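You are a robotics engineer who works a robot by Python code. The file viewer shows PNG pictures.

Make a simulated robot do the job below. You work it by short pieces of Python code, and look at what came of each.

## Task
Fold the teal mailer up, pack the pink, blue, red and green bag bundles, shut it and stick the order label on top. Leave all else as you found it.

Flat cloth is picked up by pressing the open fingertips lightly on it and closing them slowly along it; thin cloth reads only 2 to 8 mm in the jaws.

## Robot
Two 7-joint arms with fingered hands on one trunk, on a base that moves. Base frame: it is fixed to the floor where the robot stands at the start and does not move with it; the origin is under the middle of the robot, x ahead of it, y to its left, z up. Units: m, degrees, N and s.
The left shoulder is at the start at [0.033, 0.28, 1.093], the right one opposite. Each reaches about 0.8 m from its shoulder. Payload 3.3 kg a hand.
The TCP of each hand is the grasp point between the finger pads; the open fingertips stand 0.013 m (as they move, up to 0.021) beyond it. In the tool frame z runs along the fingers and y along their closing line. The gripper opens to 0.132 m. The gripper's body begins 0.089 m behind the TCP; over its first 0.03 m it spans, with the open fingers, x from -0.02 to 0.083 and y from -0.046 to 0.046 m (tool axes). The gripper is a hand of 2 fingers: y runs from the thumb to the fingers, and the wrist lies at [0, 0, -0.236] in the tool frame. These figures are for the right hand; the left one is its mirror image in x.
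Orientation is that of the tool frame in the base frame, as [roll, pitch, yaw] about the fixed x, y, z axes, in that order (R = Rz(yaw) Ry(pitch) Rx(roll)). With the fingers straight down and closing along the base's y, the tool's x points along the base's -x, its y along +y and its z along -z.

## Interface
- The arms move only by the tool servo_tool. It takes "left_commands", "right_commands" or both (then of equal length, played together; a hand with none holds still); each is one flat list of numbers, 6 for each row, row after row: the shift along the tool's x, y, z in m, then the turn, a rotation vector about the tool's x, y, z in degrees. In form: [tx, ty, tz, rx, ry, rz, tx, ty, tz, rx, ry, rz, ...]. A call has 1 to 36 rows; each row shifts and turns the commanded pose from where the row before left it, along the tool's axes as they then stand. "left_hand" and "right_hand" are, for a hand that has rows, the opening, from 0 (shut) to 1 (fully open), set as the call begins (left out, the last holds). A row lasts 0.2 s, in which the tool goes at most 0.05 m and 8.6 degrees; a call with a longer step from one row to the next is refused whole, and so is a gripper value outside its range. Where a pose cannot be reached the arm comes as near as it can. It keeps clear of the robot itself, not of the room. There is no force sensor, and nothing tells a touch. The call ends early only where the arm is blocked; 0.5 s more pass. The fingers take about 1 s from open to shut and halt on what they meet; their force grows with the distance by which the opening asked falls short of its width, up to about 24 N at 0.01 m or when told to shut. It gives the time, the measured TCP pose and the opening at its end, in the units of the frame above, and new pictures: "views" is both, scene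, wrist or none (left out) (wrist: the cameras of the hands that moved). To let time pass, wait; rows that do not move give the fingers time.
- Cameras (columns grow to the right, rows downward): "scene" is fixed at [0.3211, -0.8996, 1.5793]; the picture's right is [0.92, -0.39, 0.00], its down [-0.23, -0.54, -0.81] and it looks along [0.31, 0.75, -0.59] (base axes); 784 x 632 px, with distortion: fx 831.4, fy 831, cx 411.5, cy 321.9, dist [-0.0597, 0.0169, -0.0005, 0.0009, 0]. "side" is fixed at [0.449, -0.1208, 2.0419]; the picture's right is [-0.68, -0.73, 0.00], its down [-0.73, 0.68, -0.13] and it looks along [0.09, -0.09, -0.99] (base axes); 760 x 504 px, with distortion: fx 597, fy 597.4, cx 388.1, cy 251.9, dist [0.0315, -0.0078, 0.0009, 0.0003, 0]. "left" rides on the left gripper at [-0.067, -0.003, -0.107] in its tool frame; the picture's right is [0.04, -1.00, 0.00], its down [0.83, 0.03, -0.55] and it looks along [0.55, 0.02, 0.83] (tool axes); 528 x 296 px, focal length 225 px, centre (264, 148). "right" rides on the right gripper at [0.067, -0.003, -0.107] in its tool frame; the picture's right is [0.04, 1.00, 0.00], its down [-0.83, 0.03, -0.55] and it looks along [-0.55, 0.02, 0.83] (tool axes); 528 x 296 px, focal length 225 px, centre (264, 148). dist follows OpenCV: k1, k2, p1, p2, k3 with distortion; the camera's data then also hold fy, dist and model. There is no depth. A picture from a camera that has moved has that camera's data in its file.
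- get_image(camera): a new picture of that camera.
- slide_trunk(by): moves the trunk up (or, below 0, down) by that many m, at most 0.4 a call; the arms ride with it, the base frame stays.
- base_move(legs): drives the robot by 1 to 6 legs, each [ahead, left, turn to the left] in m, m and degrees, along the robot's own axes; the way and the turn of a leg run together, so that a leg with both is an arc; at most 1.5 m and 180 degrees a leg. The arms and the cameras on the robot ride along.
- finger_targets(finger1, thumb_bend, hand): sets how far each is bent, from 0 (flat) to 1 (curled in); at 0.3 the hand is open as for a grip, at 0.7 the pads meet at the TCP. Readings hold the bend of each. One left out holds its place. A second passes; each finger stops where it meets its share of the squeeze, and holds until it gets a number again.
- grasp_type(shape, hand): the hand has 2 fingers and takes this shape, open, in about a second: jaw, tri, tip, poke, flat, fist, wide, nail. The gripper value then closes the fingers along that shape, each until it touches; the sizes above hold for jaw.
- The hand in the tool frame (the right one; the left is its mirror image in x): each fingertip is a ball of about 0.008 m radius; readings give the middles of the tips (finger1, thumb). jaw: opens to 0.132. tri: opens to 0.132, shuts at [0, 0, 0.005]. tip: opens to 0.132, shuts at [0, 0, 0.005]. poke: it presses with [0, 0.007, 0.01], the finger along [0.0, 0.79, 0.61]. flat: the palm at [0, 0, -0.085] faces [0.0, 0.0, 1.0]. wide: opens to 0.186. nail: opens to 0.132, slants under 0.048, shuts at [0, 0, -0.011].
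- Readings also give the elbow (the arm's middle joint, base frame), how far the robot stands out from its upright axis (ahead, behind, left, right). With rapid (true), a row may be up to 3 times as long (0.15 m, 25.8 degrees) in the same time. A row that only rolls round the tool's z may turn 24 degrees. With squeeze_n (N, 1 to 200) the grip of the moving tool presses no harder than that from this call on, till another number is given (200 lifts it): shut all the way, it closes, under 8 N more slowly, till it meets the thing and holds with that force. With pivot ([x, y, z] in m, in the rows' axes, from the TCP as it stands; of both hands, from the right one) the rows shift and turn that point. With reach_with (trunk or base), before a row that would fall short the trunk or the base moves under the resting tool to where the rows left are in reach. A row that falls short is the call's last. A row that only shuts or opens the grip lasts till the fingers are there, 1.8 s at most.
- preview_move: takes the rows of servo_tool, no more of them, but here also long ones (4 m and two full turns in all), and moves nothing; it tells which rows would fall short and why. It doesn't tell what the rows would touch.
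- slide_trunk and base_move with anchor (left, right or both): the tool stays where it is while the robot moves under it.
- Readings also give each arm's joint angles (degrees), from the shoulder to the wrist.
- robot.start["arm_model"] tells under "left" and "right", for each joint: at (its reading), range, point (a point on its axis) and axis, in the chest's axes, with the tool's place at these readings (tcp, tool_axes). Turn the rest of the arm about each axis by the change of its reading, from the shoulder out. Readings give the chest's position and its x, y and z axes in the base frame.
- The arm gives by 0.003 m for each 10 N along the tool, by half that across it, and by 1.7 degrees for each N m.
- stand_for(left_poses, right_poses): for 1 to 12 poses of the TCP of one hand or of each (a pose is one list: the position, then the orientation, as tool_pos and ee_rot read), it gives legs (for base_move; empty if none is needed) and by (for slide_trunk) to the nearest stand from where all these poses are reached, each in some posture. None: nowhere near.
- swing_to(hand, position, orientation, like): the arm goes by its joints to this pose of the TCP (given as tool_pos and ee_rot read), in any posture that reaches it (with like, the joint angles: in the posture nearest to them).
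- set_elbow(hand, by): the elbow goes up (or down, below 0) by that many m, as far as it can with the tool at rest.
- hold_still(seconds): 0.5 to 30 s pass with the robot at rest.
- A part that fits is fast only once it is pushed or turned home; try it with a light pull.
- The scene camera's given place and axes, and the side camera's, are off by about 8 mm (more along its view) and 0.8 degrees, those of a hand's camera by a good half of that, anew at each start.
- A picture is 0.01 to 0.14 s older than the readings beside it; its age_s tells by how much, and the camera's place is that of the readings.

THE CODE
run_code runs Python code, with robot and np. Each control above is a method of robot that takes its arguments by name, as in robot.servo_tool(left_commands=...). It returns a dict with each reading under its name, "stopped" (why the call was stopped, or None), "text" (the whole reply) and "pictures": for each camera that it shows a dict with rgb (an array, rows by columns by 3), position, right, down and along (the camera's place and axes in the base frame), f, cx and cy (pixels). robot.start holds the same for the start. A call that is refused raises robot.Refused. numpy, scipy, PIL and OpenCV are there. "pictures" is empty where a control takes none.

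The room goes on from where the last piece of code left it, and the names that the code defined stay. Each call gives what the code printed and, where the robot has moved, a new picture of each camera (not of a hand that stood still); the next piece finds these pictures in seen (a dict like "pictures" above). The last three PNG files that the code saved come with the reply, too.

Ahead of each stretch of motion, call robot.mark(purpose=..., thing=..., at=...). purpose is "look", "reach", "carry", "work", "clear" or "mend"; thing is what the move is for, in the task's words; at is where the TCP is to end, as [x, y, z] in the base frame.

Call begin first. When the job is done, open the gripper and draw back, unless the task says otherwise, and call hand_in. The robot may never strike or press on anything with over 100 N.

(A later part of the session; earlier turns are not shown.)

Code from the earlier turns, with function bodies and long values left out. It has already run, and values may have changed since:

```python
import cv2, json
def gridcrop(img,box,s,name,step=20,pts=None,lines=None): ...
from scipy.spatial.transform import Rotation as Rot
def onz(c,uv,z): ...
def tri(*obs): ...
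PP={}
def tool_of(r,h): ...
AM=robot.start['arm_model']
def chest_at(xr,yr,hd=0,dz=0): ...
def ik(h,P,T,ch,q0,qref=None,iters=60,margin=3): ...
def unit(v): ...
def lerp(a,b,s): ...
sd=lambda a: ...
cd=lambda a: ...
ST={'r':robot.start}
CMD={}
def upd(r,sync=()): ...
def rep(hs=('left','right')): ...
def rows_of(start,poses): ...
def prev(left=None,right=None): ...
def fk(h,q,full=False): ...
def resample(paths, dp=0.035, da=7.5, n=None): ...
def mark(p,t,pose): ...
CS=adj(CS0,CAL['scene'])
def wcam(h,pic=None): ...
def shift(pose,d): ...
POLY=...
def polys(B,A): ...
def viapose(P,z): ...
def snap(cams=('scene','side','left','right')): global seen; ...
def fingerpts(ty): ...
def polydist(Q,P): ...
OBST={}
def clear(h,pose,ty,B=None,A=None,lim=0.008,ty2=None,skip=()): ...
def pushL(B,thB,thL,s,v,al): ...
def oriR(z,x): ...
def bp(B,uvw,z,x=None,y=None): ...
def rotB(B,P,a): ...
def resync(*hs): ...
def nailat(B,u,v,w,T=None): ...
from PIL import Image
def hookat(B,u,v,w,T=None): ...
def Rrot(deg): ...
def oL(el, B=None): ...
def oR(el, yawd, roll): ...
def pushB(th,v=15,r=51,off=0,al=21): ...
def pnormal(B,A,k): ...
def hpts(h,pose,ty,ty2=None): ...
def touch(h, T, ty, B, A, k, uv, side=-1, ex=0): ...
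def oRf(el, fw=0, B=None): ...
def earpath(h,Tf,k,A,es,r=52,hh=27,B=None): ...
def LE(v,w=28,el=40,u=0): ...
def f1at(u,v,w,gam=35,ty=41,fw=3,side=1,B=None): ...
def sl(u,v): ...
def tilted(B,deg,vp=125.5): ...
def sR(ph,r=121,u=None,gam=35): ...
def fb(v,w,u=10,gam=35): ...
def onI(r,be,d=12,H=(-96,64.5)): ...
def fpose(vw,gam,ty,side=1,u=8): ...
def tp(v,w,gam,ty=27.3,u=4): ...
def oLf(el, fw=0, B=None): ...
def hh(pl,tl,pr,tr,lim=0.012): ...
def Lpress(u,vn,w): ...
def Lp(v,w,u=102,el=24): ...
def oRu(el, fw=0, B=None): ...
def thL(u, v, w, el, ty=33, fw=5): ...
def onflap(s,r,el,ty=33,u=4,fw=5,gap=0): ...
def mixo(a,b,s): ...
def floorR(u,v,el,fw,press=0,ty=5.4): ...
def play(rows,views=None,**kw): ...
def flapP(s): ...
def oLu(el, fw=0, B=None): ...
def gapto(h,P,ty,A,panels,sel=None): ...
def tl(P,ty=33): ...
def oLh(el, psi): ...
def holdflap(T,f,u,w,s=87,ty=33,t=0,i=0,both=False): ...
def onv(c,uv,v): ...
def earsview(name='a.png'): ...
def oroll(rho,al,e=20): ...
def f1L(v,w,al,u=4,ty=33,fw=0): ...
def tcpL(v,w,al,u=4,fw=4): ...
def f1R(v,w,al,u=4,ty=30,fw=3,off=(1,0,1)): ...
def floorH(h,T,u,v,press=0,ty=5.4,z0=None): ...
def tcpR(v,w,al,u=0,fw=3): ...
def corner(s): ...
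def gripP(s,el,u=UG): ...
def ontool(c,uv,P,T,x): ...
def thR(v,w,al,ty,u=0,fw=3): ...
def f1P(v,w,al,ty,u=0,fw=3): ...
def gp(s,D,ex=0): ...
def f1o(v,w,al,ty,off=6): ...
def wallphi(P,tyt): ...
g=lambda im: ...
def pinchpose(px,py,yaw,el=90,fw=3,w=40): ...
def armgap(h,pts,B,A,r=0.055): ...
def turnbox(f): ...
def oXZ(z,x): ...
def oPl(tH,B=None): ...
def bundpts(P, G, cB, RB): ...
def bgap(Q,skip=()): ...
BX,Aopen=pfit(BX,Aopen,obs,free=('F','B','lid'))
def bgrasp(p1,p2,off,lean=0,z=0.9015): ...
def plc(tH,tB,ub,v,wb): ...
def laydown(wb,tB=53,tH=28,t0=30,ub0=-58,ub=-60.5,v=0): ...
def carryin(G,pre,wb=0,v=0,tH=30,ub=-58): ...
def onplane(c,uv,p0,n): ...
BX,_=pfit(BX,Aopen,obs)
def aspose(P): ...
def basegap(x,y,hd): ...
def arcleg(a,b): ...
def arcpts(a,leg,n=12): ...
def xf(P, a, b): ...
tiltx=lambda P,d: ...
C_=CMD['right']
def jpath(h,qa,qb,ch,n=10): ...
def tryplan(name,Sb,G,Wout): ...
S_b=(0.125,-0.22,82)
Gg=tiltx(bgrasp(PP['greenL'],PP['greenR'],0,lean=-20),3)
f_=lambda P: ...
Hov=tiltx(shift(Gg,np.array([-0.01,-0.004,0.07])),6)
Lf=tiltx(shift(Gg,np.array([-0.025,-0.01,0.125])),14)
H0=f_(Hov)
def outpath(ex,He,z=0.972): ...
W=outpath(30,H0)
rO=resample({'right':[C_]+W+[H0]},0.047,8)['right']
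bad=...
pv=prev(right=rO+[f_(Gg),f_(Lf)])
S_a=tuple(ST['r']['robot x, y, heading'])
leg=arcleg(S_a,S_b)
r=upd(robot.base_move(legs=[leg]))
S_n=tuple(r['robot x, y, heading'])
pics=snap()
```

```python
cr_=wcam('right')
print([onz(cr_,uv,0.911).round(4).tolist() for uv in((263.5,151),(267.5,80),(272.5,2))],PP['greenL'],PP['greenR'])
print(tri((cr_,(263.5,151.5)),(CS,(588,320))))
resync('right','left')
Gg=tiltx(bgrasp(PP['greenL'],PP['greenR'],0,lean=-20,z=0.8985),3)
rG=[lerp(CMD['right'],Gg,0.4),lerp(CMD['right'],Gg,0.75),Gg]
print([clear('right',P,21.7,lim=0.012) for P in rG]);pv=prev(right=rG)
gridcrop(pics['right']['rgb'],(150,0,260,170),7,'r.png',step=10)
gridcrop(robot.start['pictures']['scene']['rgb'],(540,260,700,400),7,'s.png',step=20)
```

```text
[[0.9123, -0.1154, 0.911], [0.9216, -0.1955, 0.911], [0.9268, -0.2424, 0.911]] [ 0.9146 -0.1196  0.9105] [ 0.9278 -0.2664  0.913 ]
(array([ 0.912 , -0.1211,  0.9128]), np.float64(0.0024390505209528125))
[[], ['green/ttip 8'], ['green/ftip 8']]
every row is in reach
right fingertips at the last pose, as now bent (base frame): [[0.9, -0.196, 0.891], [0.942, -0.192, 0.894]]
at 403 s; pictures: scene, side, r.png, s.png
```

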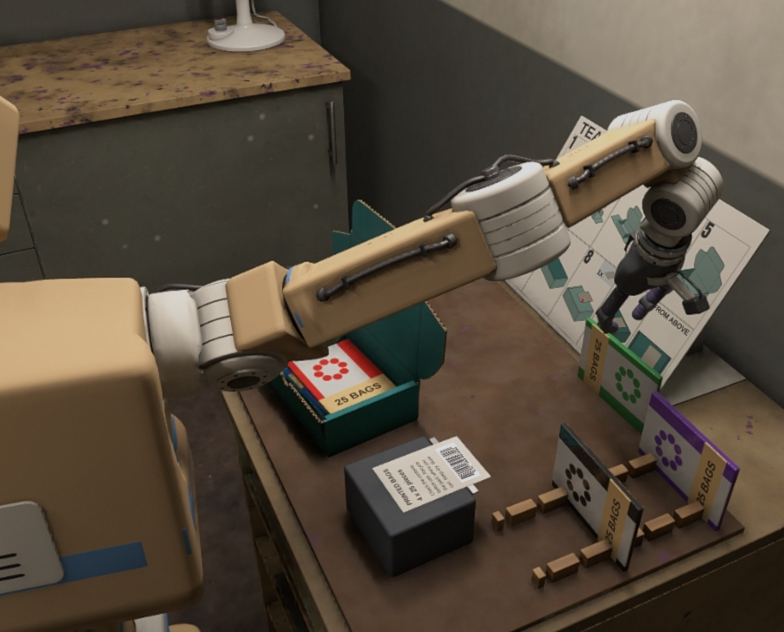

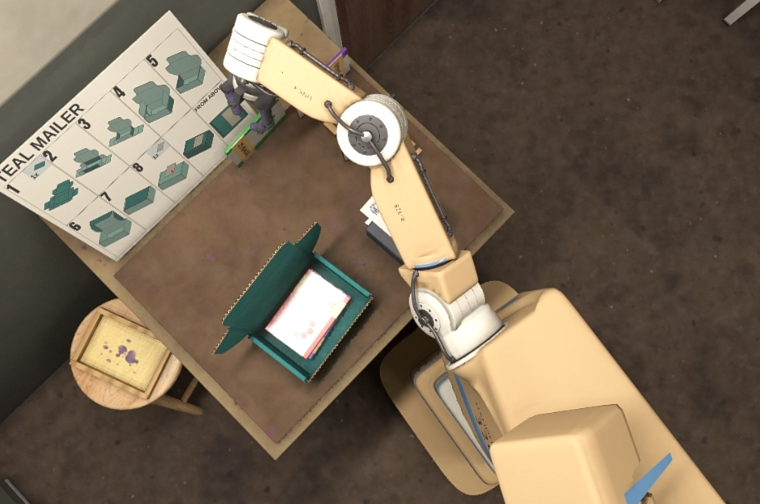

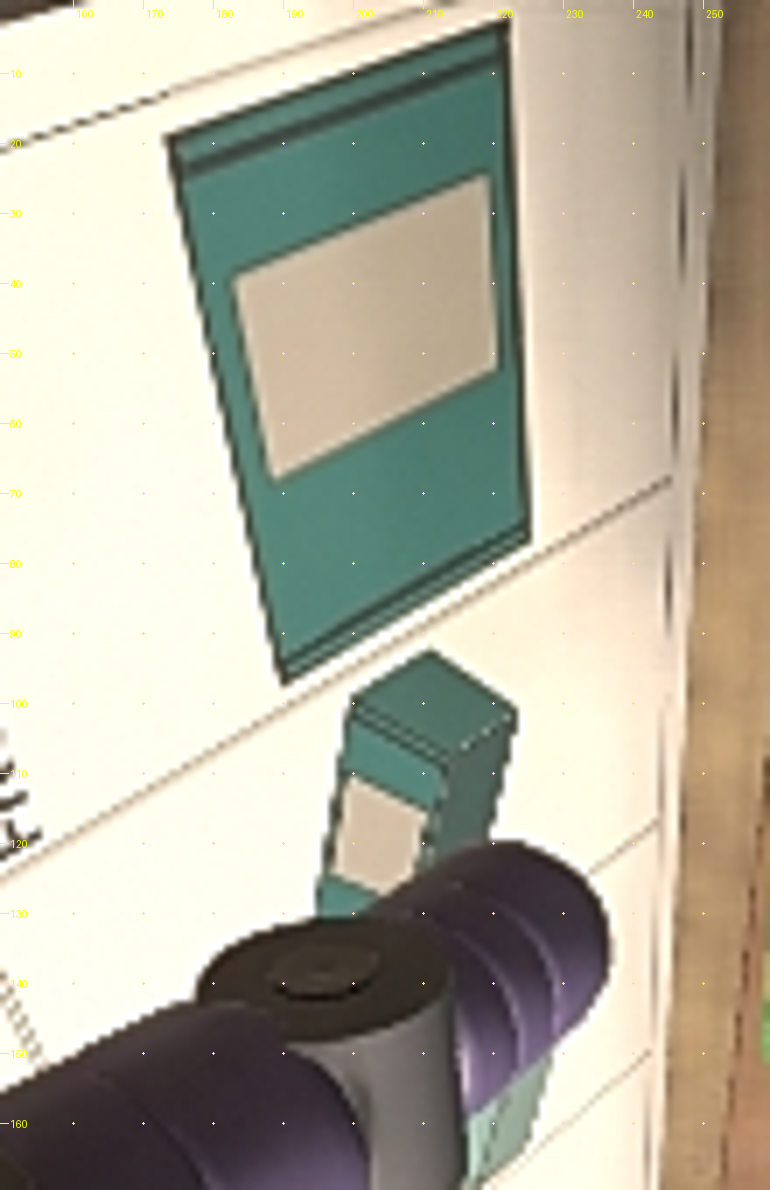

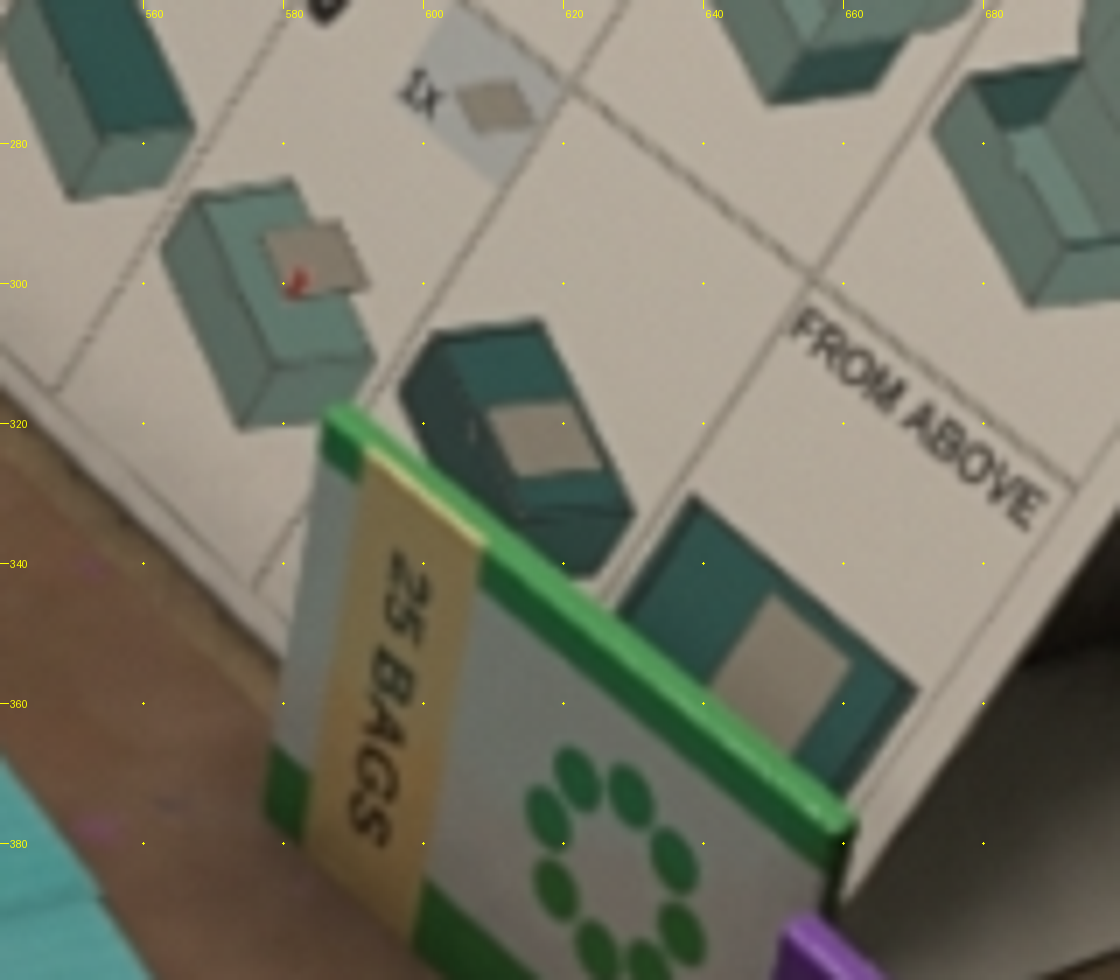

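```python
Hh_=cv2.getPerspectiveTransform(np.float32([(173.5,19),(222,2.5),(225,77),(190,97.5)]),np.float32([(104,72),(104,-72),(-104,-72),(-104,72)]))
print('label on sheet (right, back) mm',cv2.perspectiveTransform(np.float32([[(183,39),(219,24.5),(220.5,52),(188.5,68.5)]]),Hh_)[0].round(0).tolist())
mark('reach','green bag bundle',Gg)
r=play({'right':rG},right_hand=0.2)
rep(('right',));i0=snap(('right',))['right']['rgb'].copy()
Pm=tool_of(r,'right');dv=Pm[0]-Gg[0]
rL=[shift(Gg,np.array([-0.002,0,0.025])),tiltx(shift(Gg,np.array([-0.006,-0.002,0.06])),2),tiltx(shift(Gg,np.array([-0.013,-0.005,0.095])),7),tiltx(shift(Gg,np.array([-0.022,-0.008,0.13])),13)]
pv=prev(right=rL)
if np.abs(dv).max()<0.006 and 'every row' in pv['text']:
    r=play({'right':[Gg]*2},right_hand=0,squeeze_n=12)
    rep(('right',));Gm=tool_of(r,'right')
    mark('carry','green bag bundle',rL[-1])
    r=play({'right':rL});rep(('right',))
pics=snap()
Image.fromarray(np.vstack([i0,pics['right']['rgb']])).resize((1056,1184),Image.LANCZOS).save('r.png')
gridcrop(pics['scene']['rgb'],(520,150,784,450),3,'s.png',step=20)
```

```text
label on sheet (right, back) mm [[58.0, 58.0], [58.0, -58.0], [-16.0, -58.0], [-17.0, 58.0]]
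right [ 0.9205 -0.1961  0.8968]  dev mm [-0.9 -1.4 -1.4] deg [0.1 0.1 0.1] gap 0.0252 q [30.8, 113.3, -64.4, 43.7, -65.9, 56.8, -62.3] tips [[0.0001, 0.0211, 0.0059], [-0.0006, -0.0205, 0.0051]]
every row is in reach
right fingertips at the last pose, as now bent (base frame): [[0.881, -0.204, 1.016], [0.921, -0.201, 1.029]]
right [ 0.9205 -0.196   0.8964]  dev mm [-0.9 -1.3 -1.8] deg [0.1 0.2 0.1] gap 0.0035 q [30.8, 113.2, -64.4, 43.7, -65.9, 56.7, -62.3] tips [[0.0001, 0.0092, 0.0052], [0.0006, -0.01, 0.0032]]
right [ 0.9    -0.2023  1.0281]  dev mm [ 0.6  0.4 -0.1] deg [ 0.2 -0.3 -0.2] gap 0.0035 q [41.9, 135.4, -52.5, 68.8, -71.1, 42.1, -54.6] tips [[0.0001, 0.0092, 0.0052], [0.0006, -0.01, 0.0032]]
at 408 s; pictures: scene, right, side, r.png, s.png
```

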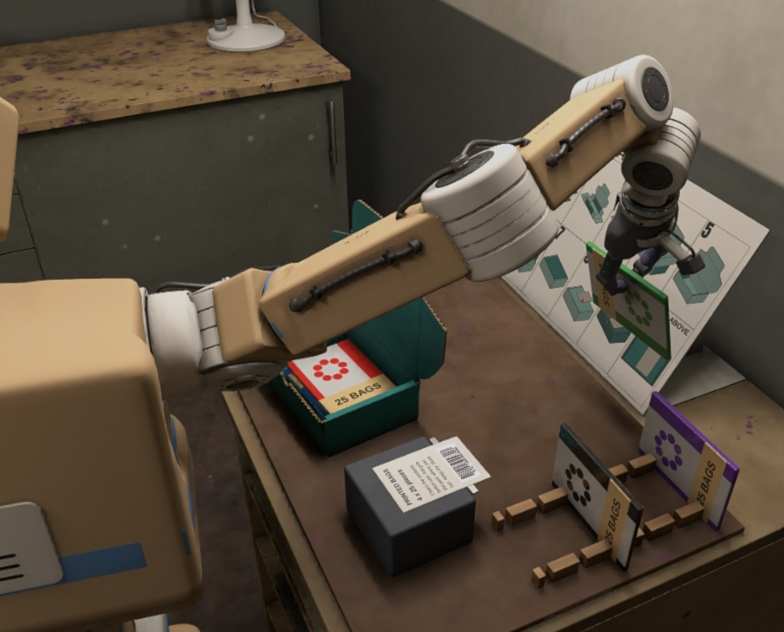

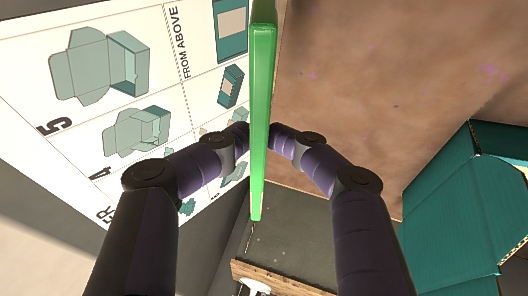

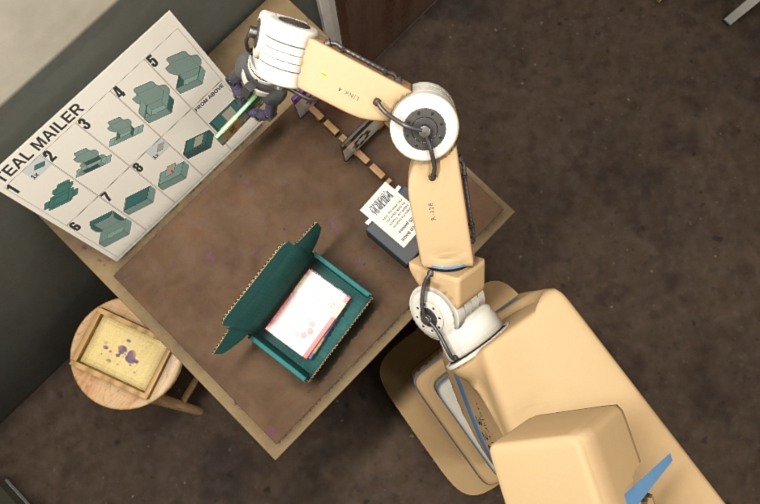

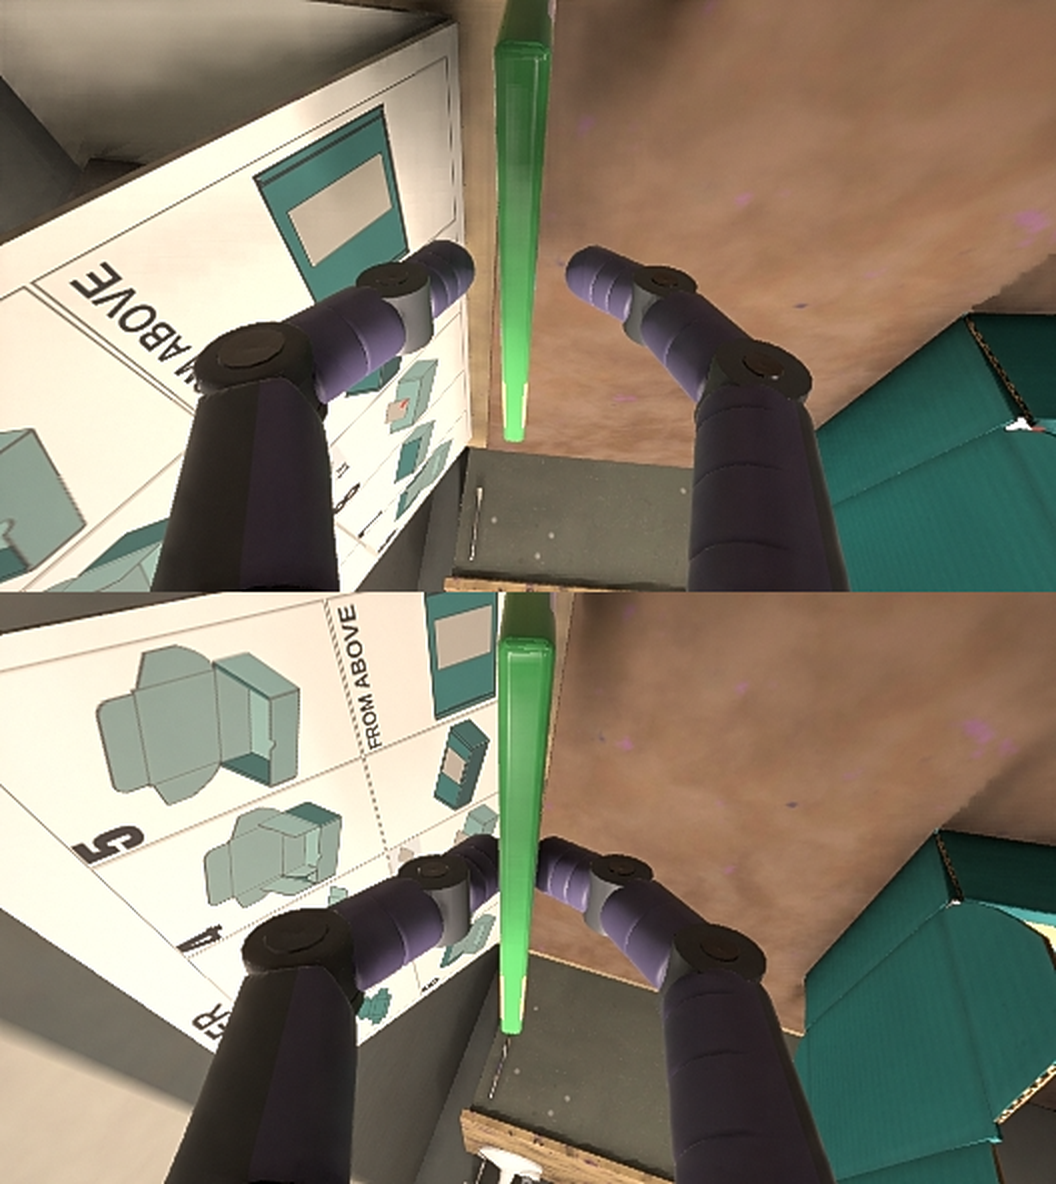

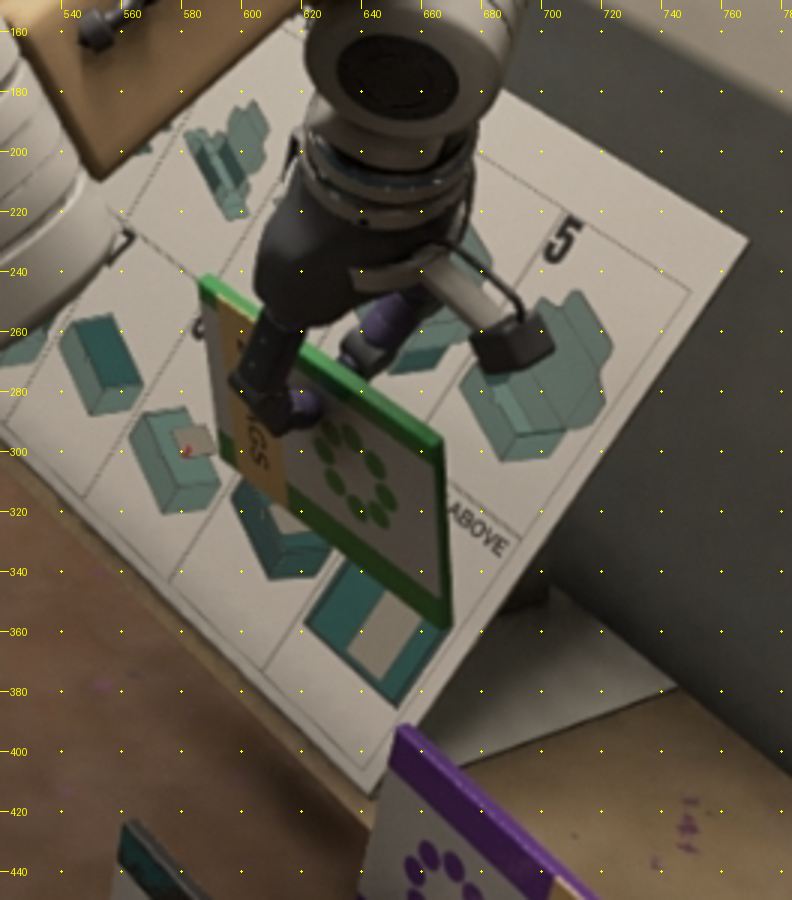

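```python
import time
from PIL import Image
ims={}
for c in ['scene','side','right']:
    r=robot.get_image(camera=c)
    ims[c]=r['pictures'][c]
    Image.fromarray(ims[c]['rgb']).save(f'/tmp/now_{c}.png')
rep()
```

```text
left [-0.1328  0.2125  0.9923]  dev mm [ 0.4 -0.1  0.1] deg [-0.   0.1 -0.1] gap 0.0001 q [103.1, 91.7, -94.3, 109.0, -34.6, 47.3, -21.9] tips [[-0.0003, 0.0029, 0.0038], [0.0, -0.0073, 0.0053]]
right [ 0.9    -0.2023  1.0281]  dev mm [ 0.6  0.4 -0.1] deg [ 0.2 -0.3 -0.2] gap 0.0035 q [41.9, 135.4, -52.5, 68.8, -71.1, 42.1, -54.6] tips [[0.0001, 0.0092, 0.0052], [0.0006, -0.01, 0.0032]]
at 408 s; pictures: now_scene.png, now_side.png, now_right.png
```

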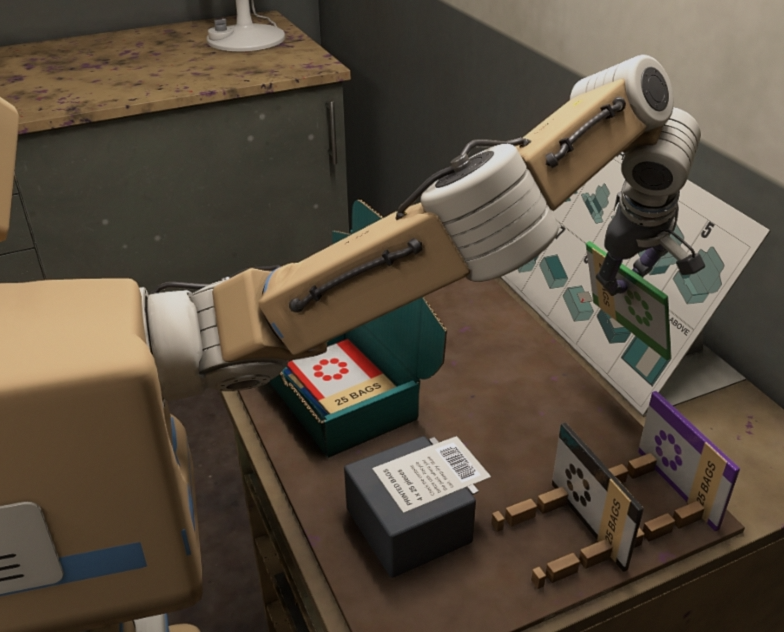

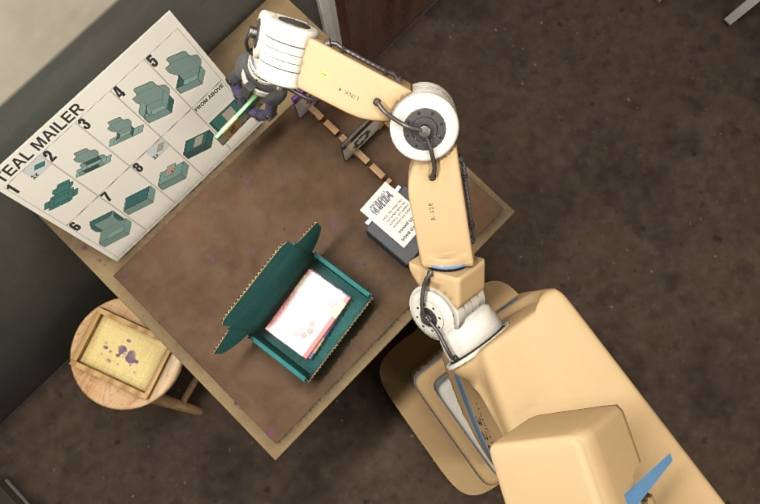

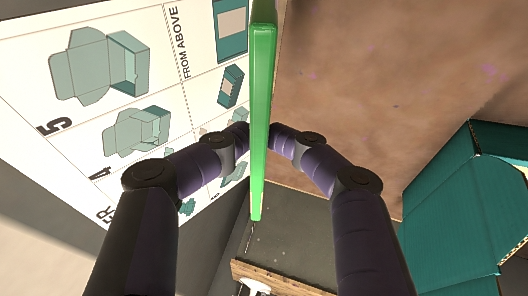

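```python
np.set_printoptions(suppress=True,precision=4,linewidth=160)
for k in ('lid','tuck','dL','F','iL','tL'): print(k,POLY[k])
for t in (5.4,9,15,25,35,50): print(t,np.round(fingerpts(t),1).tolist())
q=ST['r']['right_joint angles'];P,T,pts,ax=fk('right',q,True);print(np.linalg.norm(np.diff(pts,axis=0),axis=1),pts)
print(ST['r']['text'])
print(OBST)
```

```text
lid [(-133, 92.5), (-267, 92.5), (-267, -92.5), (-133, -92.5)]
tuck [(-267, 88), (-303, 88), (-314, 85), (-322, 77), (-325.5, 66), (-325.5, -66), (-322, -77), (-314, -85), (-303, -88), (-267, -88)]
dL [(-136, 92.5), (-137, 100), (-143, 111), (-153, 122), (-171, 135), (-193, 146.5), (-242, 146.5), (-261, 92.5)]
F [(69, 100.5), (132, 100.5), (132, 11), (125, 8), (121.5, 0), (125, -8), (132, -11), (132, -100.5), (69, -100.5)]
iL [(67, 173.5), (64, 235), (-64, 235), (-67, 173.5)]
tL [(67, 167), (67, 173.5), (-67, 173.5), (-67, 167)]
5.4 [[28.0, -90.0], [35.0, -41.0], [17.0, -18.0], [5.4, 4.5]]
9 [[28.0, -90.0], [37.3, -41.8], [20.1, -18.0], [9.0, 4.6]]
15 [[28.0, -90.0], [41.1, -43.2], [25.3, -18.0], [15.0, 4.7]]
25 [[28.0, -90.0], [47.4, -45.4], [33.9, -18.0], [25.0, 4.9]]
35 [[28.0, -90.0], [51.3, -47.2], [41.5, -18.5], [35.0, 5.0]]
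50 [[28.0, -90.0], [55.9, -49.5], [52.6, -19.4], [50.0, 5.0]]
[0.066  0.0874 0.2058 0.2    0.0707 0.055 ] [[ 0.0167 -0.2136  0.0009]
 [ 0.0167 -0.2796  0.0009]
 [-0.025  -0.341   0.0472]
 [-0.0989 -0.5001  0.1547]
 [-0.0017 -0.6673  0.2057]
 [-0.0083 -0.7143  0.1531]
 [ 0.0154 -0.7248  0.1046]]
clock: 407.7
left_tool_pos: [-0.1328, 0.2125, 0.9923]
left_ee_rot: [-179.8, -69.2, 14.5]
left_finger_gap: 0.0001
left_shape: wide
left_bend: [0.72, 0.7]
left_fingertips: [[-0.0003, 0.0029, 0.0038], [0.0, -0.0073, 0.0053]]
left_joint angles: [103.1, 91.7, -94.3, 109.0, -34.6, 47.3, -21.9]
left_elbow: [-0.4328, -0.0911, 1.0924]
right_tool_pos: [0.9, -0.2023, 1.0281]
right_ee_rot: [-162.9, 17.9, -79.5]
right_finger_gap: 0.0035
right_shape: jaw
right_bend: [0.69, 0.68]
right_fingertips: [[0.0001, 0.0092, 0.0052], [0.0006, -0.01, 0.0032]]
right_joint angles: [41.9, 135.4, -52.5, 68.8, -71.1, 42.1, -54.6]
right_elbow: [0.6194, -0.3489, 1.2546]
right joints allow a turn about the tool's z of: [230.0, -150.0]
trunk travel left (down, up): [-0.375, 0.386]
robot x, y, heading: [0.1299, -0.2181, 82.9]
stands out: [0.431, 0.311, 0.628, 0.809]
chest position: [0.1357, -0.1997, 1.0931]
chest axes: [[0.1233, 0.9902, -0.0651], [-0.9923, 0.1236, 0.0007], [0.0088, 0.0645, 0.9979]]
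{'table': (array([ 0.781 , -0.1125,  0.4   ]), array([[ 0.9987, -0.0501,  0.    ],
       [ 0.0501,  0.9987,  0.    ],
       [ 0.    ,  0.    ,  1.    ]]), array([0.35 , 0.351, 0.4  ])), 'mat': (array([ 0.691, -0.124,  0.804]), array([[ 0.9988, -0.048 ,  0.    ],
       [ 0.048 ,  0.9988,  0.    ],
       [ 0.    ,  0.    ,  1.    ]]), array([0.24  , 0.332 , 0.0045])), 'printer': (array([ 0.574, -0.283,  0.845]), array([[ 0.9949, -0.1011,  0.    ],
       [ 0.1011,  0.9949,  0.    ],
       [ 0.    ,  0.    ,  1.    ]]), array([0.054, 0.059, 0.038])), 'green': (array([ 0.9212, -0.193 ,  0.861 ]), array([[ 0.09  ,  0.9959,  0.    ],
       [-0.9959,  0.09  , -0.    ],
       [-0.    ,  0.    ,  1.    ]]), array([0.076 , 0.0045, 0.0525])), 'purple': (array([ 0.9081, -0.3592,  0.861 ]), array([[ 0.0318,  0.9995,  0.    ],
       [-0.9995,  0.0318, -0.    ],
       [-0.    ,  0.    ,  1.    ]]), array([0.076 , 0.0045, 0.0525])), 'black': (array([ 0.7732, -0.3655,  0.861 ]), array([[ 0.0491,  0.9988,  0.    ],
       [-0.9988,  0.0491, -0.    ],
       [-0.    ,  0.    ,  1.    ]]), array([0.076 , 0.0045, 0.0525]))}
at 408 s; pictures: none, as the robot has not moved
```

```python
LEAN=-20;OFF=2;LG=83
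OBST.pop('green')
SG={'right':1,'left':-1}
def AL(th,tuck=0,dL=0,dR=None,Bw=85):
    A=dict(Aopen);A.update(B=Bw,lid=180-th-Bw,tuck=tuck,dL=dL,dR=dL if dR is None else dR);return A
def lidp(th,s,d,v,Bw=85):
    uH=-69-64*cd(Bw);wH=64*sd(Bw)-0.75
    return np.array([uH+s*cd(th)+d*sd(th),v,wH+s*sd(th)-d*cd(th)])
def flappose(h,th,phi,psi,el=17,s=85,a=30,Bw=85):
    sg=SG[h];q=lidp(th,s,a*sd(phi),sg*(92.5+a*cd(phi)),Bw)
    z=-BX.d(cd(el)*sd(psi),sg*cd(el)*cd(psi),sd(el));T=oXZ(z,[0,0,-sg])
    return (BX.p(*q)-T@np.array([0,0,0.0045]),T)
def tuckpose(th,phi,al,v=15,a=34,Bw=85):
    q=lidp(th,134+a*cd(phi),a*sd(phi),v,Bw);T=oXZ(-BX.d(sd(al),0,cd(al)),BX.d(0,1,0))
    return (BX.p(*q)-T@np.array([0,0,0.0045]),T)
def T2pose(th,al=0,v=10):
    q=lidp(th,134-8,14,v);T=oXZ(-BX.d(sd(al),0,cd(al)),BX.d(0,1,0));return (BX.p(*q)-T@np.array([0,0,0.005]),T)
F1seq=[(94.5,0,0),(94.5,12,35),(94.5,40,60),(92,80,80),(88,108,85),(65,100,80),(42,95,78)]
T1seq=[(94.5,0,20),(97,20,45),(104,60,65),(111,100,80),(114,135,90)]
def marg(h,q):
    rg=np.array(AM[h]['range']);return np.minimum(q-rg[:,0],rg[:,1]-q).min()
def evalstand(S,dz=0,verbose=False):
    ch=chest_at(*S,dz);out={}
    sets={'green':('right',[plc(30,30,-56.5,0,22.5),plc(29,54,-59,0,21)]),
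      'T1':('right',[tuckpose(*a) for a in T1seq]),
      'F1r':('right',[flappose('right',*a) for a in F1seq]),
      'F1l':('left',[flappose('left',*a) for a in F1seq]),
      'T2':('right',[T2pose(42,10),T2pose(15,10)])}
    for k,(h,ws) in sets.items():
        q,e,_=ik(h,*ws[0],ch,[70,50,-20,70,0,0,0]);res=[(q,e)]
        for w in ws[1:]:
            q,e,pts=ik(h,*w,ch,q,iters=40);res.append((q,e))
        out[k]=(round(max(e for q,e in res),4),int(min(marg(h,q) for q,e in res)))
        if verbose:
            print(k)
            for q,e in res: print('   ',q.round(0),round(e,4))
    return out
for S in [(0.1025,0.0175,0),(0.107,-0.107,10.2),(0.06,-0.115,10.2),(0.02,-0.12,10.2),(0.06,-0.07,10.2)]:
    print(S,round(basegap(*S),3),evalstand(S))
print(evalstand((0.06,-0.115,10.2),0,True))
```

```text
(0.1025, 0.0175, 0) 0.06 {'green': (np.float64(0.0), 25), 'T1': (np.float64(0.0013), 3), 'F1r': (np.float64(0.2849), 3), 'F1l': (np.float64(0.0068), 3), 'T2': (np.float64(0.0), 17)}
(0.107, -0.107, 10.2) 0.049 {'green': (np.float64(0.0), 23), 'T1': (np.float64(0.0357), 3), 'F1r': (np.float64(0.0), 9), 'F1l': (np.float64(0.0), 9), 'T2': (np.float64(0.0), 8)}
(0.06, -0.115, 10.2) 0.096 {'green': (np.float64(0.0), 23), 'T1': (np.float64(0.0494), 3), 'F1r': (np.float64(0.0111), 19), 'F1l': (np.float64(0.0105), 19), 'T2': (np.float64(0.0097), 3)}
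(0.02, -0.12, 10.2) 0.137 {'green': (np.float64(0.0), 22), 'T1': (np.float64(0.0728), 3), 'F1r': (np.float64(0.0486), 6), 'F1l': (np.float64(0.0474), 6), 'T2': (np.float64(0.0224), 3)}
(0.06, -0.07, 10.2) 0.094 {'green': (np.float64(0.0), 23), 'T1': (np.float64(0.0274), 3), 'F1r': (np.float64(0.1779), 3), 'F1l': (np.float64(0.0), 23), 'T2': (np.float64(0.0), 12)}
green
    [109.   9. -96.  85. -61.  -8. -18.] 0.0
    [108.  10. -98.  92. -60. -11. -13.] 0.0
T1
    [ 133.  -20. -144.   40.  -44.   53.  -11.] 0.0494
    [ 128.  -15. -110.   54.  -70.    2.  -20.] 0.0
    [ 122.   -9. -106.   79.  -73.  -34.   -1.] 0.0
    [103.  -7. -97.  81. -78. -70.  -5.] 0.0
    [  97.   -3. -107.   84.  -44.  -85.  -29.] 0.0
F1r
    [  91.   18. -108.   24.   -0.   83.   -8.] 0.0111
    [ 87.  48. -90.  92. -14.   9.  -7.] 0.0
    [ 79.  45. -80. 114. -18. -39.   1.] 0.0
    [ 71.  27. -68. 116. -39. -77.  17.] 0.0
    [ 68.  20. -66. 114. -38. -87.  14.] 0.0
    [ 70.  27. -74. 122. -37. -84.  20.] 0.0
    [ 82.  27. -93. 125. -42. -84.  42.] 0.0
F1l
    [  91.   18. -107.   23.   -0.   82.   -8.] 0.0105
    [ 87.  47. -90.  92. -14.   9.  -7.] 0.0
    [ 79.  45. -80. 114. -18. -39.   1.] 0.0
    [ 71.  27. -68. 116. -39. -77.  17.] 0.0
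    [ 68.  20. -66. 114. -38. -87.  14.] 0.0
    [ 70.  26. -74. 122. -37. -85.  20.] 0.0
    [ 81.  27. -92. 125. -41. -85.  41.] 0.0
T2
    [ 131.  -20. -129.   55.  -63.   49.  -12.] 0.0097
    [ 124.  -16. -118.   64.  -67.   32.   -9.] 0.0
{'green': (np.float64(0.0), 23), 'T1': (np.float64(0.0494), 3), 'F1r': (np.float64(0.0111), 19), 'F1l': (np.float64(0.0105), 19), 'T2': (np.float64(0.0097), 3)}
at 408 s; pictures: none, as the robot has not moved
```

```python
F1seq=[(94.5,0,10),(94.5,12,35),(94.5,40,60),(92,80,80),(88,108,85),(65,100,80),(42,95,78)]
for dz in (0,0.06,0.12):
  for S in [(0.10,-0.085,10.2),(0.085,-0.095,10.2),(0.085,-0.11,10.2),(0.09,-0.05,5)]:
    print(dz,S,round(basegap(*S),3),{k:(float(a),b) for k,(a,b) in evalstand(S,dz).items()})
```

```text
0 (0.1, -0.085, 10.2) 0.055 {'green': (0.0, 23), 'T1': (0.032, 3), 'F1r': (0.0, 7), 'F1l': (0.0, 13), 'T2': (0.0, 13)}
0 (0.085, -0.095, 10.2) 0.07 {'green': (0.0, 23), 'T1': (0.0269, 3), 'F1r': (0.0, 11), 'F1l': (0.0, 15), 'T2': (0.0, 9)}
0 (0.085, -0.11, 10.2) 0.071 {'green': (0.0, 23), 'T1': (0.0355, 3), 'F1r': (0.0, 13), 'F1l': (0.0, 14), 'T2': (0.0, 5)}
0 (0.09, -0.05, 5) 0.078 {'green': (0.0, 24), 'T1': (0.0208, 3), 'F1r': (0.0, 10), 'F1l': (0.0, 11), 'T2': (0.0, 12)}
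0.06 (0.1, -0.085, 10.2) 0.055 {'green': (0.0, 23), 'T1': (0.0352, 3), 'F1r': (0.0, 15), 'F1l': (0.0, 9), 'T2': (0.0, 14)}
0.06 (0.085, -0.095, 10.2) 0.07 {'green': (0.0, 23), 'T1': (0.016, 3), 'F1r': (0.0, 15), 'F1l': (0.0, 8), 'T2': (0.0, 11)}
0.06 (0.085, -0.11, 10.2) 0.071 {'green': (0.0, 23), 'T1': (0.0257, 3), 'F1r': (0.0, 13), 'F1l': (0.0, 12), 'T2': (0.0, 7)}
0.06 (0.09, -0.05, 5) 0.078 {'green': (0.0, 24), 'T1': (0.0106, 3), 'F1r': (0.0, 17), 'F1l': (0.0, 4), 'T2': (0.0, 14)}
0.12 (0.1, -0.085, 10.2) 0.055 {'green': (0.0, 24), 'T1': (0.0164, 3), 'F1r': (0.0, 24), 'F1l': (0.0, 18), 'T2': (0.0, 14)}
0.12 (0.085, -0.095, 10.2) 0.07 {'green': (0.0, 24), 'T1': (0.0375, 3), 'F1r': (0.0, 23), 'F1l': (0.0, 20), 'T2': (0.0, 12)}
0.12 (0.085, -0.11, 10.2) 0.071 {'green': (0.0, 24), 'T1': (0.0208, 3), 'F1r': (0.0, 22), 'F1l': (0.0, 22), 'T2': (0.0, 8)}
0.12 (0.09, -0.05, 5) 0.078 {'green': (0.0, 25), 'T1': (0.0063, 3), 'F1r': (0.0, 27), 'F1l': (0.0, 13), 'T2': (0.0, 14)}
at 408 s; pictures: none, as the robot has not moved
```

```python
def tuckpose(th,phi,al,v=15,a=34,Bw=85,ln=20):
    q=lidp(th,134+a*cd(phi),a*sd(phi),v,Bw);T=oXZ(-BX.d(sd(al)*cd(ln),sd(ln),cd(al)*cd(ln)),BX.d(0,1,0))
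    return (BX.p(*q)-T@np.array([0,0,0.0045]),T)
for dz in (0,0.06,0.12):
  for S in [(0.10,-0.095,10.2),(0.085,-0.10,10.2),(0.09,-0.06,6)]:
    print(dz,S,round(basegap(*S),3),{k:(float(a),b) for k,(a,b) in evalstand(S,dz).items()})
print(evalstand((0.085,-0.10,10.2),0,True))
```

```text
0 (0.1, -0.095, 10.2) 0.055 {'green': (0.0, 23), 'T1': (0.0, 18), 'F1r': (0.0, 9), 'F1l': (0.0, 12), 'T2': (0.0, 10)}
0 (0.085, -0.1, 10.2) 0.071 {'green': (0.0, 23), 'T1': (0.0, 14), 'F1r': (0.0, 12), 'F1l': (0.0, 15), 'T2': (0.0, 8)}
0 (0.09, -0.06, 6) 0.075 {'green': (0.0, 24), 'T1': (0.0, 15), 'F1r': (0.0, 10), 'F1l': (0.0, 13), 'T2': (0.0, 11)}
0.06 (0.1, -0.095, 10.2) 0.055 {'green': (0.0, 23), 'T1': (0.0, 21), 'F1r': (0.0, 14), 'F1l': (0.0, 10), 'T2': (0.0, 12)}
0.06 (0.085, -0.1, 10.2) 0.071 {'green': (0.0, 23), 'T1': (0.0, 20), 'F1r': (0.0, 15), 'F1l': (0.0, 9), 'T2': (0.0, 10)}
0.06 (0.09, -0.06, 6) 0.075 {'green': (0.0, 24), 'T1': (0.0, 21), 'F1r': (0.0, 17), 'F1l': (0.0, 5), 'T2': (0.0, 13)}
0.12 (0.1, -0.095, 10.2) 0.055 {'green': (0.0, 24), 'T1': (0.0, 21), 'F1r': (0.0, 23), 'F1l': (0.0, 20), 'T2': (0.0, 12)}
0.12 (0.085, -0.1, 10.2) 0.071 {'green': (0.0, 24), 'T1': (0.0, 21), 'F1r': (0.0, 23), 'F1l': (0.0, 21), 'T2': (0.0, 10)}
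0.12 (0.09, -0.06, 6) 0.075 {'green': (0.0, 25), 'T1': (0.0, 22), 'F1r': (0.0, 27), 'F1l': (0.0, 14), 'T2': (0.0, 13)}
green
    [111.  12. -98.  96. -61. -10. -11.] 0.0
    [ 110.   13. -100.  102.  -60.  -13.   -6.] 0.0
T1
    [ 129.   -9. -124.   40.  -55.   49.  -26.] 0.0
    [123.  13. -97.  86. -60.  -8. -21.] 0.0
    [111.  18. -93. 105. -57. -43. -24.] 0.0
    [  98.   23. -101.  110.  -14.  -65.  -64.] 0.0
    [  88.   18. -117.  103.   48.  -61. -114.] 0.0
F1r
    [ 87.  36. -79.  57. -43.  51. -37.] 0.0
    [ 67.  49. -58.  98. -33.   4. -17.] 0.0
    [ 62.  46. -57. 121. -29. -43.  -4.] 0.0
    [ 60.  28. -58. 124. -36. -82.   5.] 0.0
    [ 63.  22. -64. 122. -32. -92.   6.] 0.0
    [ 64.  29. -70. 129. -35. -89.  14.] 0.0
    [ 72.  30. -84. 132. -44. -90.  36.] 0.0
F1l
    [ 86.  34. -77.  59. -42.  47. -36.] 0.0
    [ 68.  46. -59.  99. -32.   0. -16.] 0.0
    [ 63.  42. -59. 120. -29. -46.  -4.] 0.0
    [ 64.  25. -64. 122. -30. -84.   3.] 0.0
    [ 66.  19. -69. 119. -27. -93.   6.] 0.0
    [ 66.  24. -74. 126. -30. -91.  12.] 0.0
    [ 72.  26. -85. 129. -40. -92.  31.] 0.0
T2
    [ 132.  -15. -120.   65.  -67.   41.   -9.] 0.0
    [ 126.  -11. -114.   77.  -67.   27.   -1.] 0.0
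{'green': (np.float64(0.0), 23), 'T1': (np.float64(0.0), 14), 'F1r': (np.float64(0.0), 12), 'F1l': (np.float64(0.0), 15), 'T2': (np.float64(0.0), 8)}
at 408 s; pictures: none, as the robot has not moved
```

```python
S_f=(0.085,-0.10,10.2)
r=ST['r'];S_now=tuple(r['robot x, y, heading']);leg=arcleg(S_now,S_f);ap=arcpts(S_now,leg,16)
print(leg,[round(basegap(*a),3) for a in ap])
q0=np.array(r['right_joint angles']);G0=CMD['right']
def anchortest(Pw,verbose=False):
    q=q0.copy();ch=chest_at(*S_now);em=0;mm=99;L=[]
    for f in np.linspace(0,1,9)[1:]:
        P=lerp(G0,Pw,f);q,e,pts=ik('right',*P,ch,q,iters=25);em=max(em,e);mm=min(mm,marg('right',q));L.append((q,e,pts))
    for a in ap:
        q,e,pts=ik('right',*Pw,chest_at(*a),q,iters=25);em=max(em,e);mm=min(mm,marg('right',q));L.append((q,e,pts))
    if verbose:
        for q,e,pts in L: print(q.round(0),round(e,4),pts[3].round(2))
    return round(em,4),round(mm)
for x in (0.70,0.73,0.76):
  for y in (-0.26,-0.34):
    for tl_ in (0,15,30):
        Pw=tiltx((np.array([x,y,1.028]),G0[1]),tl_)
        print(x,y,tl_,anchortest(Pw))
```

```text
[0.058719497501201964, 0.12182568183798134, -72.7] [np.float64(0.017), np.float64(0.014), np.float64(0.012), np.float64(0.011), np.float64(0.011), np.float64(0.013), np.float64(0.014), np.float64(0.017), np.float64(0.021), np.float64(0.026), np.float64(0.031), np.float64(0.038), np.float64(0.045), np.float64(0.053), np.float64(0.061), np.float64(0.071)]
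0.7 -0.26 0 (np.float64(0.1321), 3)
0.7 -0.26 15 (np.float64(0.1401), 3)
0.7 -0.26 30 (np.float64(0.1656), 3)
0.7 -0.34 0 (np.float64(0.1199), 3)
0.7 -0.34 15 (np.float64(0.1696), 3)
0.7 -0.34 30 (np.float64(0.2423), 3)
0.73 -0.26 0 (np.float64(0.1202), 3)
0.73 -0.26 15 (np.float64(0.1285), 3)
0.73 -0.26 30 (np.float64(0.1383), 3)
0.73 -0.34 0 (np.float64(0.1051), 3)
0.73 -0.34 15 (np.float64(0.1512), 3)
0.73 -0.34 30 (np.float64(0.1971), 3)
0.76 -0.26 0 (np.float64(0.1818), 3)
0.76 -0.26 15 (np.float64(0.1079), 3)
0.76 -0.26 30 (np.float64(0.1221), 3)
0.76 -0.34 0 (np.float64(0.1386), 3)
0.76 -0.34 15 (np.float64(0.1326), 3)
0.76 -0.34 30 (np.float64(0.179), 3)
at 408 s; pictures: none, as the robot has not moved
```

```python
print(anchortest(tiltx((np.array([0.76,-0.26,1.028]),G0[1]),15),True))
print(AM['right']['range'])
```

```text
[ 46. 141. -57.  80. -64.  40. -48.] 0.0 [ 0.6  -0.37  1.26]
[ 52. 144. -55.  87. -67.  35. -47.] 0.0 [ 0.58 -0.39  1.25]
[ 62. 144. -50.  93. -77.  28. -48.] 0.0 [ 0.58 -0.42  1.22]
[ 66. 144. -49.  97. -81.  25. -48.] 0.0138 [ 0.58 -0.43  1.21]
[ 67. 144. -49.  99. -81.  24. -46.] 0.0379 [ 0.58 -0.43  1.21]
[ 67. 144. -49. 102. -81.  23. -45.] 0.0618 [ 0.58 -0.43  1.21]
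[ 68. 144. -48. 105. -81.  22. -42.] 0.0852 [ 0.58 -0.43  1.21]
[ 68. 144. -48. 110. -81.  20. -38.] 0.1079 [ 0.57 -0.43  1.21]
[ 72. 144. -44. 118. -81.  19. -35.] 0.0577 [ 0.55 -0.47  1.19]
[ 75. 144. -40. 123. -81.  19. -33.] 0.0088 [ 0.52 -0.5   1.18]
[ 68. 143. -41. 123. -71.  20. -31.] 0.0 [ 0.5  -0.51  1.21]
[ 61. 138. -38. 122. -67.  19. -29.] 0.0 [ 0.49 -0.52  1.22]
[ 53. 133. -33. 119. -64.  18. -27.] 0.0 [ 0.49 -0.52  1.23]
[ 44. 129. -26. 116. -61.  17. -27.] 0.0 [ 0.49 -0.52  1.24]
[ 33. 126. -17. 113. -59.  17. -27.] 0.0 [ 0.48 -0.52  1.25]
[ 20. 124.  -7. 109. -56.  17. -27.] 0.0 [ 0.48 -0.51  1.25]
[  7. 124.   4. 105. -54.  18. -28.] 0.0 [ 0.47 -0.51  1.26]
[ -5. 126.  14. 100. -52.  19. -29.] 0.0 [ 0.47 -0.5   1.26]
[-16. 129.  24.  95. -50.  20. -30.] 0.0 [ 0.46 -0.49  1.26]
[-25. 133.  31.  89. -49.  22. -31.] 0.0 [ 0.45 -0.48  1.26]
[-33. 137.  38.  83. -48.  24. -33.] 0.0 [ 0.44 -0.47  1.26]
[-39. 143.  43.  75. -48.  27. -36.] 0.0 [ 0.43 -0.46  1.26]
[-54. 144.  71.  63. -67.  19. -52.] 0.0137 [ 0.44 -0.46  1.22]
[-63. 144.  86.  60. -75.  15. -61.] 0.0664 [ 0.43 -0.47  1.19]
(np.float64(0.1079), 3)
[[-66.0, 170.0], [-23.0, 147.0], [-147.0, 147.0], [2.0, 144.0], [-84.0, 84.0], [-115.0, 115.0], [-172.0, 172.0]]
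at 408 s; pictures: none, as the robot has not moved
```

```python
for S in [(0.085,-0.10,10.2),(0.075,-0.10,10.2),(0.075,-0.09,10.2),(0.08,-0.085,9),(0.08,-0.07,8),(0.085,-0.06,6)]:
    leg=arcleg(S_now,S);ap=arcpts(S_now,leg,16);print(S,np.round(leg,3),round(min(basegap(*a) for a in ap),4),{k:(float(a),b) for k,(a,b) in evalstand(S).items()})
ap=arcpts(S_a,arcleg(S_a,S_n),16);print('came in with',min(basegap(*a) for a in ap))
```

```text
(0.085, -0.1, 10.2) [  0.059   0.122 -72.7  ] 0.0114 {'green': (0.0, 23), 'T1': (0.0, 14), 'F1r': (0.0, 12), 'F1l': (0.0, 15), 'T2': (0.0, 8)}
(0.075, -0.1, 10.2) [  0.051   0.13  -72.7  ] 0.0139 {'green': (0.0, 23), 'T1': (0.0, 12), 'F1r': (0.0, 14), 'F1l': (0.0, 17), 'T2': (0.0, 7)}
(0.075, -0.09, 10.2) [  0.059   0.137 -72.7  ] 0.015 {'green': (0.0, 23), 'T1': (0.0, 14), 'F1r': (0.0, 12), 'F1l': (0.0, 18), 'T2': (0.0, 9)}
(0.08, -0.085, 9) [  0.065   0.138 -73.9  ] 0.0142 {'green': (0.0, 23), 'T1': (0.0, 14), 'F1r': (0.0, 12), 'F1l': (0.0, 16), 'T2': (0.0, 9)}
(0.08, -0.07, 8) [  0.076   0.15  -74.9  ] 0.0158 {'green': (0.0, 23), 'T1': (0.0, 15), 'F1r': (0.0, 11), 'F1l': (0.0, 17), 'T2': (0.0, 11)}
(0.085, -0.06, 6) [  0.085   0.156 -76.9  ] 0.0157 {'green': (0.0, 24), 'T1': (0.0, 14), 'F1r': (0.0, 11), 'F1l': (0.0, 14), 'T2': (0.0, 11)}
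came in with 0.019785914024345222
at 408 s; pictures: none, as the robot has not moved
```

```python
S_f=(0.078,-0.08,9.0)
leg=arcleg(S_now,S_f);ap=arcpts(S_now,leg,24);print(leg,min(basegap(*a) for a in ap))
cBg=OBST_g=np.array([0.9212,-0.193,0.861]);RBg=np.array([[0.09,0.9959,0],[-0.9959,0.09,0],[0,0,1.]])
for a in ap[::2]:
    P=xf(G0,S_now,a);Q=bundpts(P,Gm,cBg,RBg);print(np.round(a,3),P[0].round(3),Q[:,0].max().round(3),Q[:,2].min().round(3),bgap(Q))
H1=xf(G0,S_now,S_f);print(H1)
def inpath(H,S,ex=30,z=1.0):
    W=[xf(P,S_a,S) for P in outpath(ex,xf(H,S,S_a),z)[::-1]];return W
for P in inpath(H1,S_f): print(P[0].round(3),P[1][:,2].round(2),P[1][:,0].round(2))
for P in [plc(14,14,-5,100,92),plc(27,27,-46,12,76),plc(30,30,-54.5,0,53),plc(30,30,-56.5,0,22.5)]: print(P[0].round(3),P[1][:,2].round(2),P[1][:,0].round(2))
```

```text
[0.06777273275724509, 0.14303144032554604, -73.9] 0.015174864684127334
[ 0.124 -0.214 79.821] [ 0.894 -0.24   1.028] 0.921 0.94 {}
[ 0.114 -0.206 73.663] [ 0.876 -0.315  1.028] 0.907 0.94 {}
[ 0.105 -0.197 67.504] [ 0.851 -0.386  1.028] 0.889 0.94 {}
[ 0.096 -0.187 61.346] [ 0.818 -0.455  1.028] 0.864 0.94 {}
[ 0.089 -0.176 55.188] [ 0.778 -0.52   1.028] 0.83 0.94 {}
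[ 0.083 -0.164 49.029] [ 0.731 -0.58   1.028] 0.79 0.94 {}
[ 0.079 -0.151 42.871] [ 0.678 -0.635  1.028] 0.742 0.94 {}
[ 0.075 -0.139 36.713] [ 0.619 -0.683  1.028] 0.688 0.94 {}
[ 0.074 -0.126 30.554] [ 0.556 -0.725  1.028] 0.629 0.94 {}
[ 0.073 -0.112 24.396] [ 0.488 -0.761  1.028] 0.564 0.94 {}
[ 0.074 -0.099 18.238] [ 0.417 -0.788  1.028] 0.496 0.94 {}
[ 0.076 -0.086 12.079] [ 0.344 -0.808  1.028] 0.423 0.94 {}
(array([ 0.3062, -0.815 ,  1.0282]), array([[-0.8505, -0.352 ,  0.3909],
       [-0.4282,  0.8949, -0.126 ],
       [-0.3055, -0.2745, -0.9118]]))
[ 0.533 -0.746  1.   ] [ 0.73 -0.2  -0.66] [-0.56 -0.73 -0.39]
[ 0.645 -0.534  1.   ] [ 0.84 -0.13 -0.53] [-0.29 -0.92 -0.25]
[ 0.621 -0.298  1.   ] [ 0.8  -0.01 -0.6 ] [-0.06 -1.   -0.06]
[ 0.529 -0.1    0.958] [ 0.58  0.06 -0.81] [ 0.2  -0.98  0.07]
[ 0.572 -0.129  0.988] [ 0.16  0.38 -0.91] [ 0.25 -0.91 -0.33]
[ 0.579 -0.038  0.966] [ 0.36  0.41 -0.84] [ 0.32 -0.9  -0.3 ]
[ 0.581 -0.026  0.941] [ 0.4   0.42 -0.81] [ 0.34 -0.89 -0.3 ]
[ 0.583 -0.025  0.91 ] [ 0.4   0.42 -0.81] [ 0.34 -0.89 -0.3 ]
at 408 s; pictures: none, as the robot has not moved
```

```python
mark('carry','green bag bundle',H1)
r=upd(robot.base_move(legs=[leg]));resync('left','right')
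print(r['robot x, y, heading'],r.get('stopped'));rep()
```

```text
[0.0821, -0.078, 9.3] None
left [0.4175 0.2986 0.9908]  dev mm [0. 0. 0.] deg [0. 0. 0.] gap 0.0001 q [103.1, 91.8, -94.3, 109.1, -34.6, 47.3, -21.9] tips [[-0.0003, 0.0029, 0.0038], [0.0, -0.0073, 0.0053]]
right [ 0.3099 -0.812   1.0292]  dev mm [0. 0. 0.] deg [0. 0. 0.] gap 0.0031 q [41.9, 135.4, -52.7, 68.7, -71.1, 42.4, -54.8] tips [[0.0001, 0.0092, 0.0052], [0.0006, -0.01, 0.0032]]
at 411 s; pictures: scene, right, left, side
```

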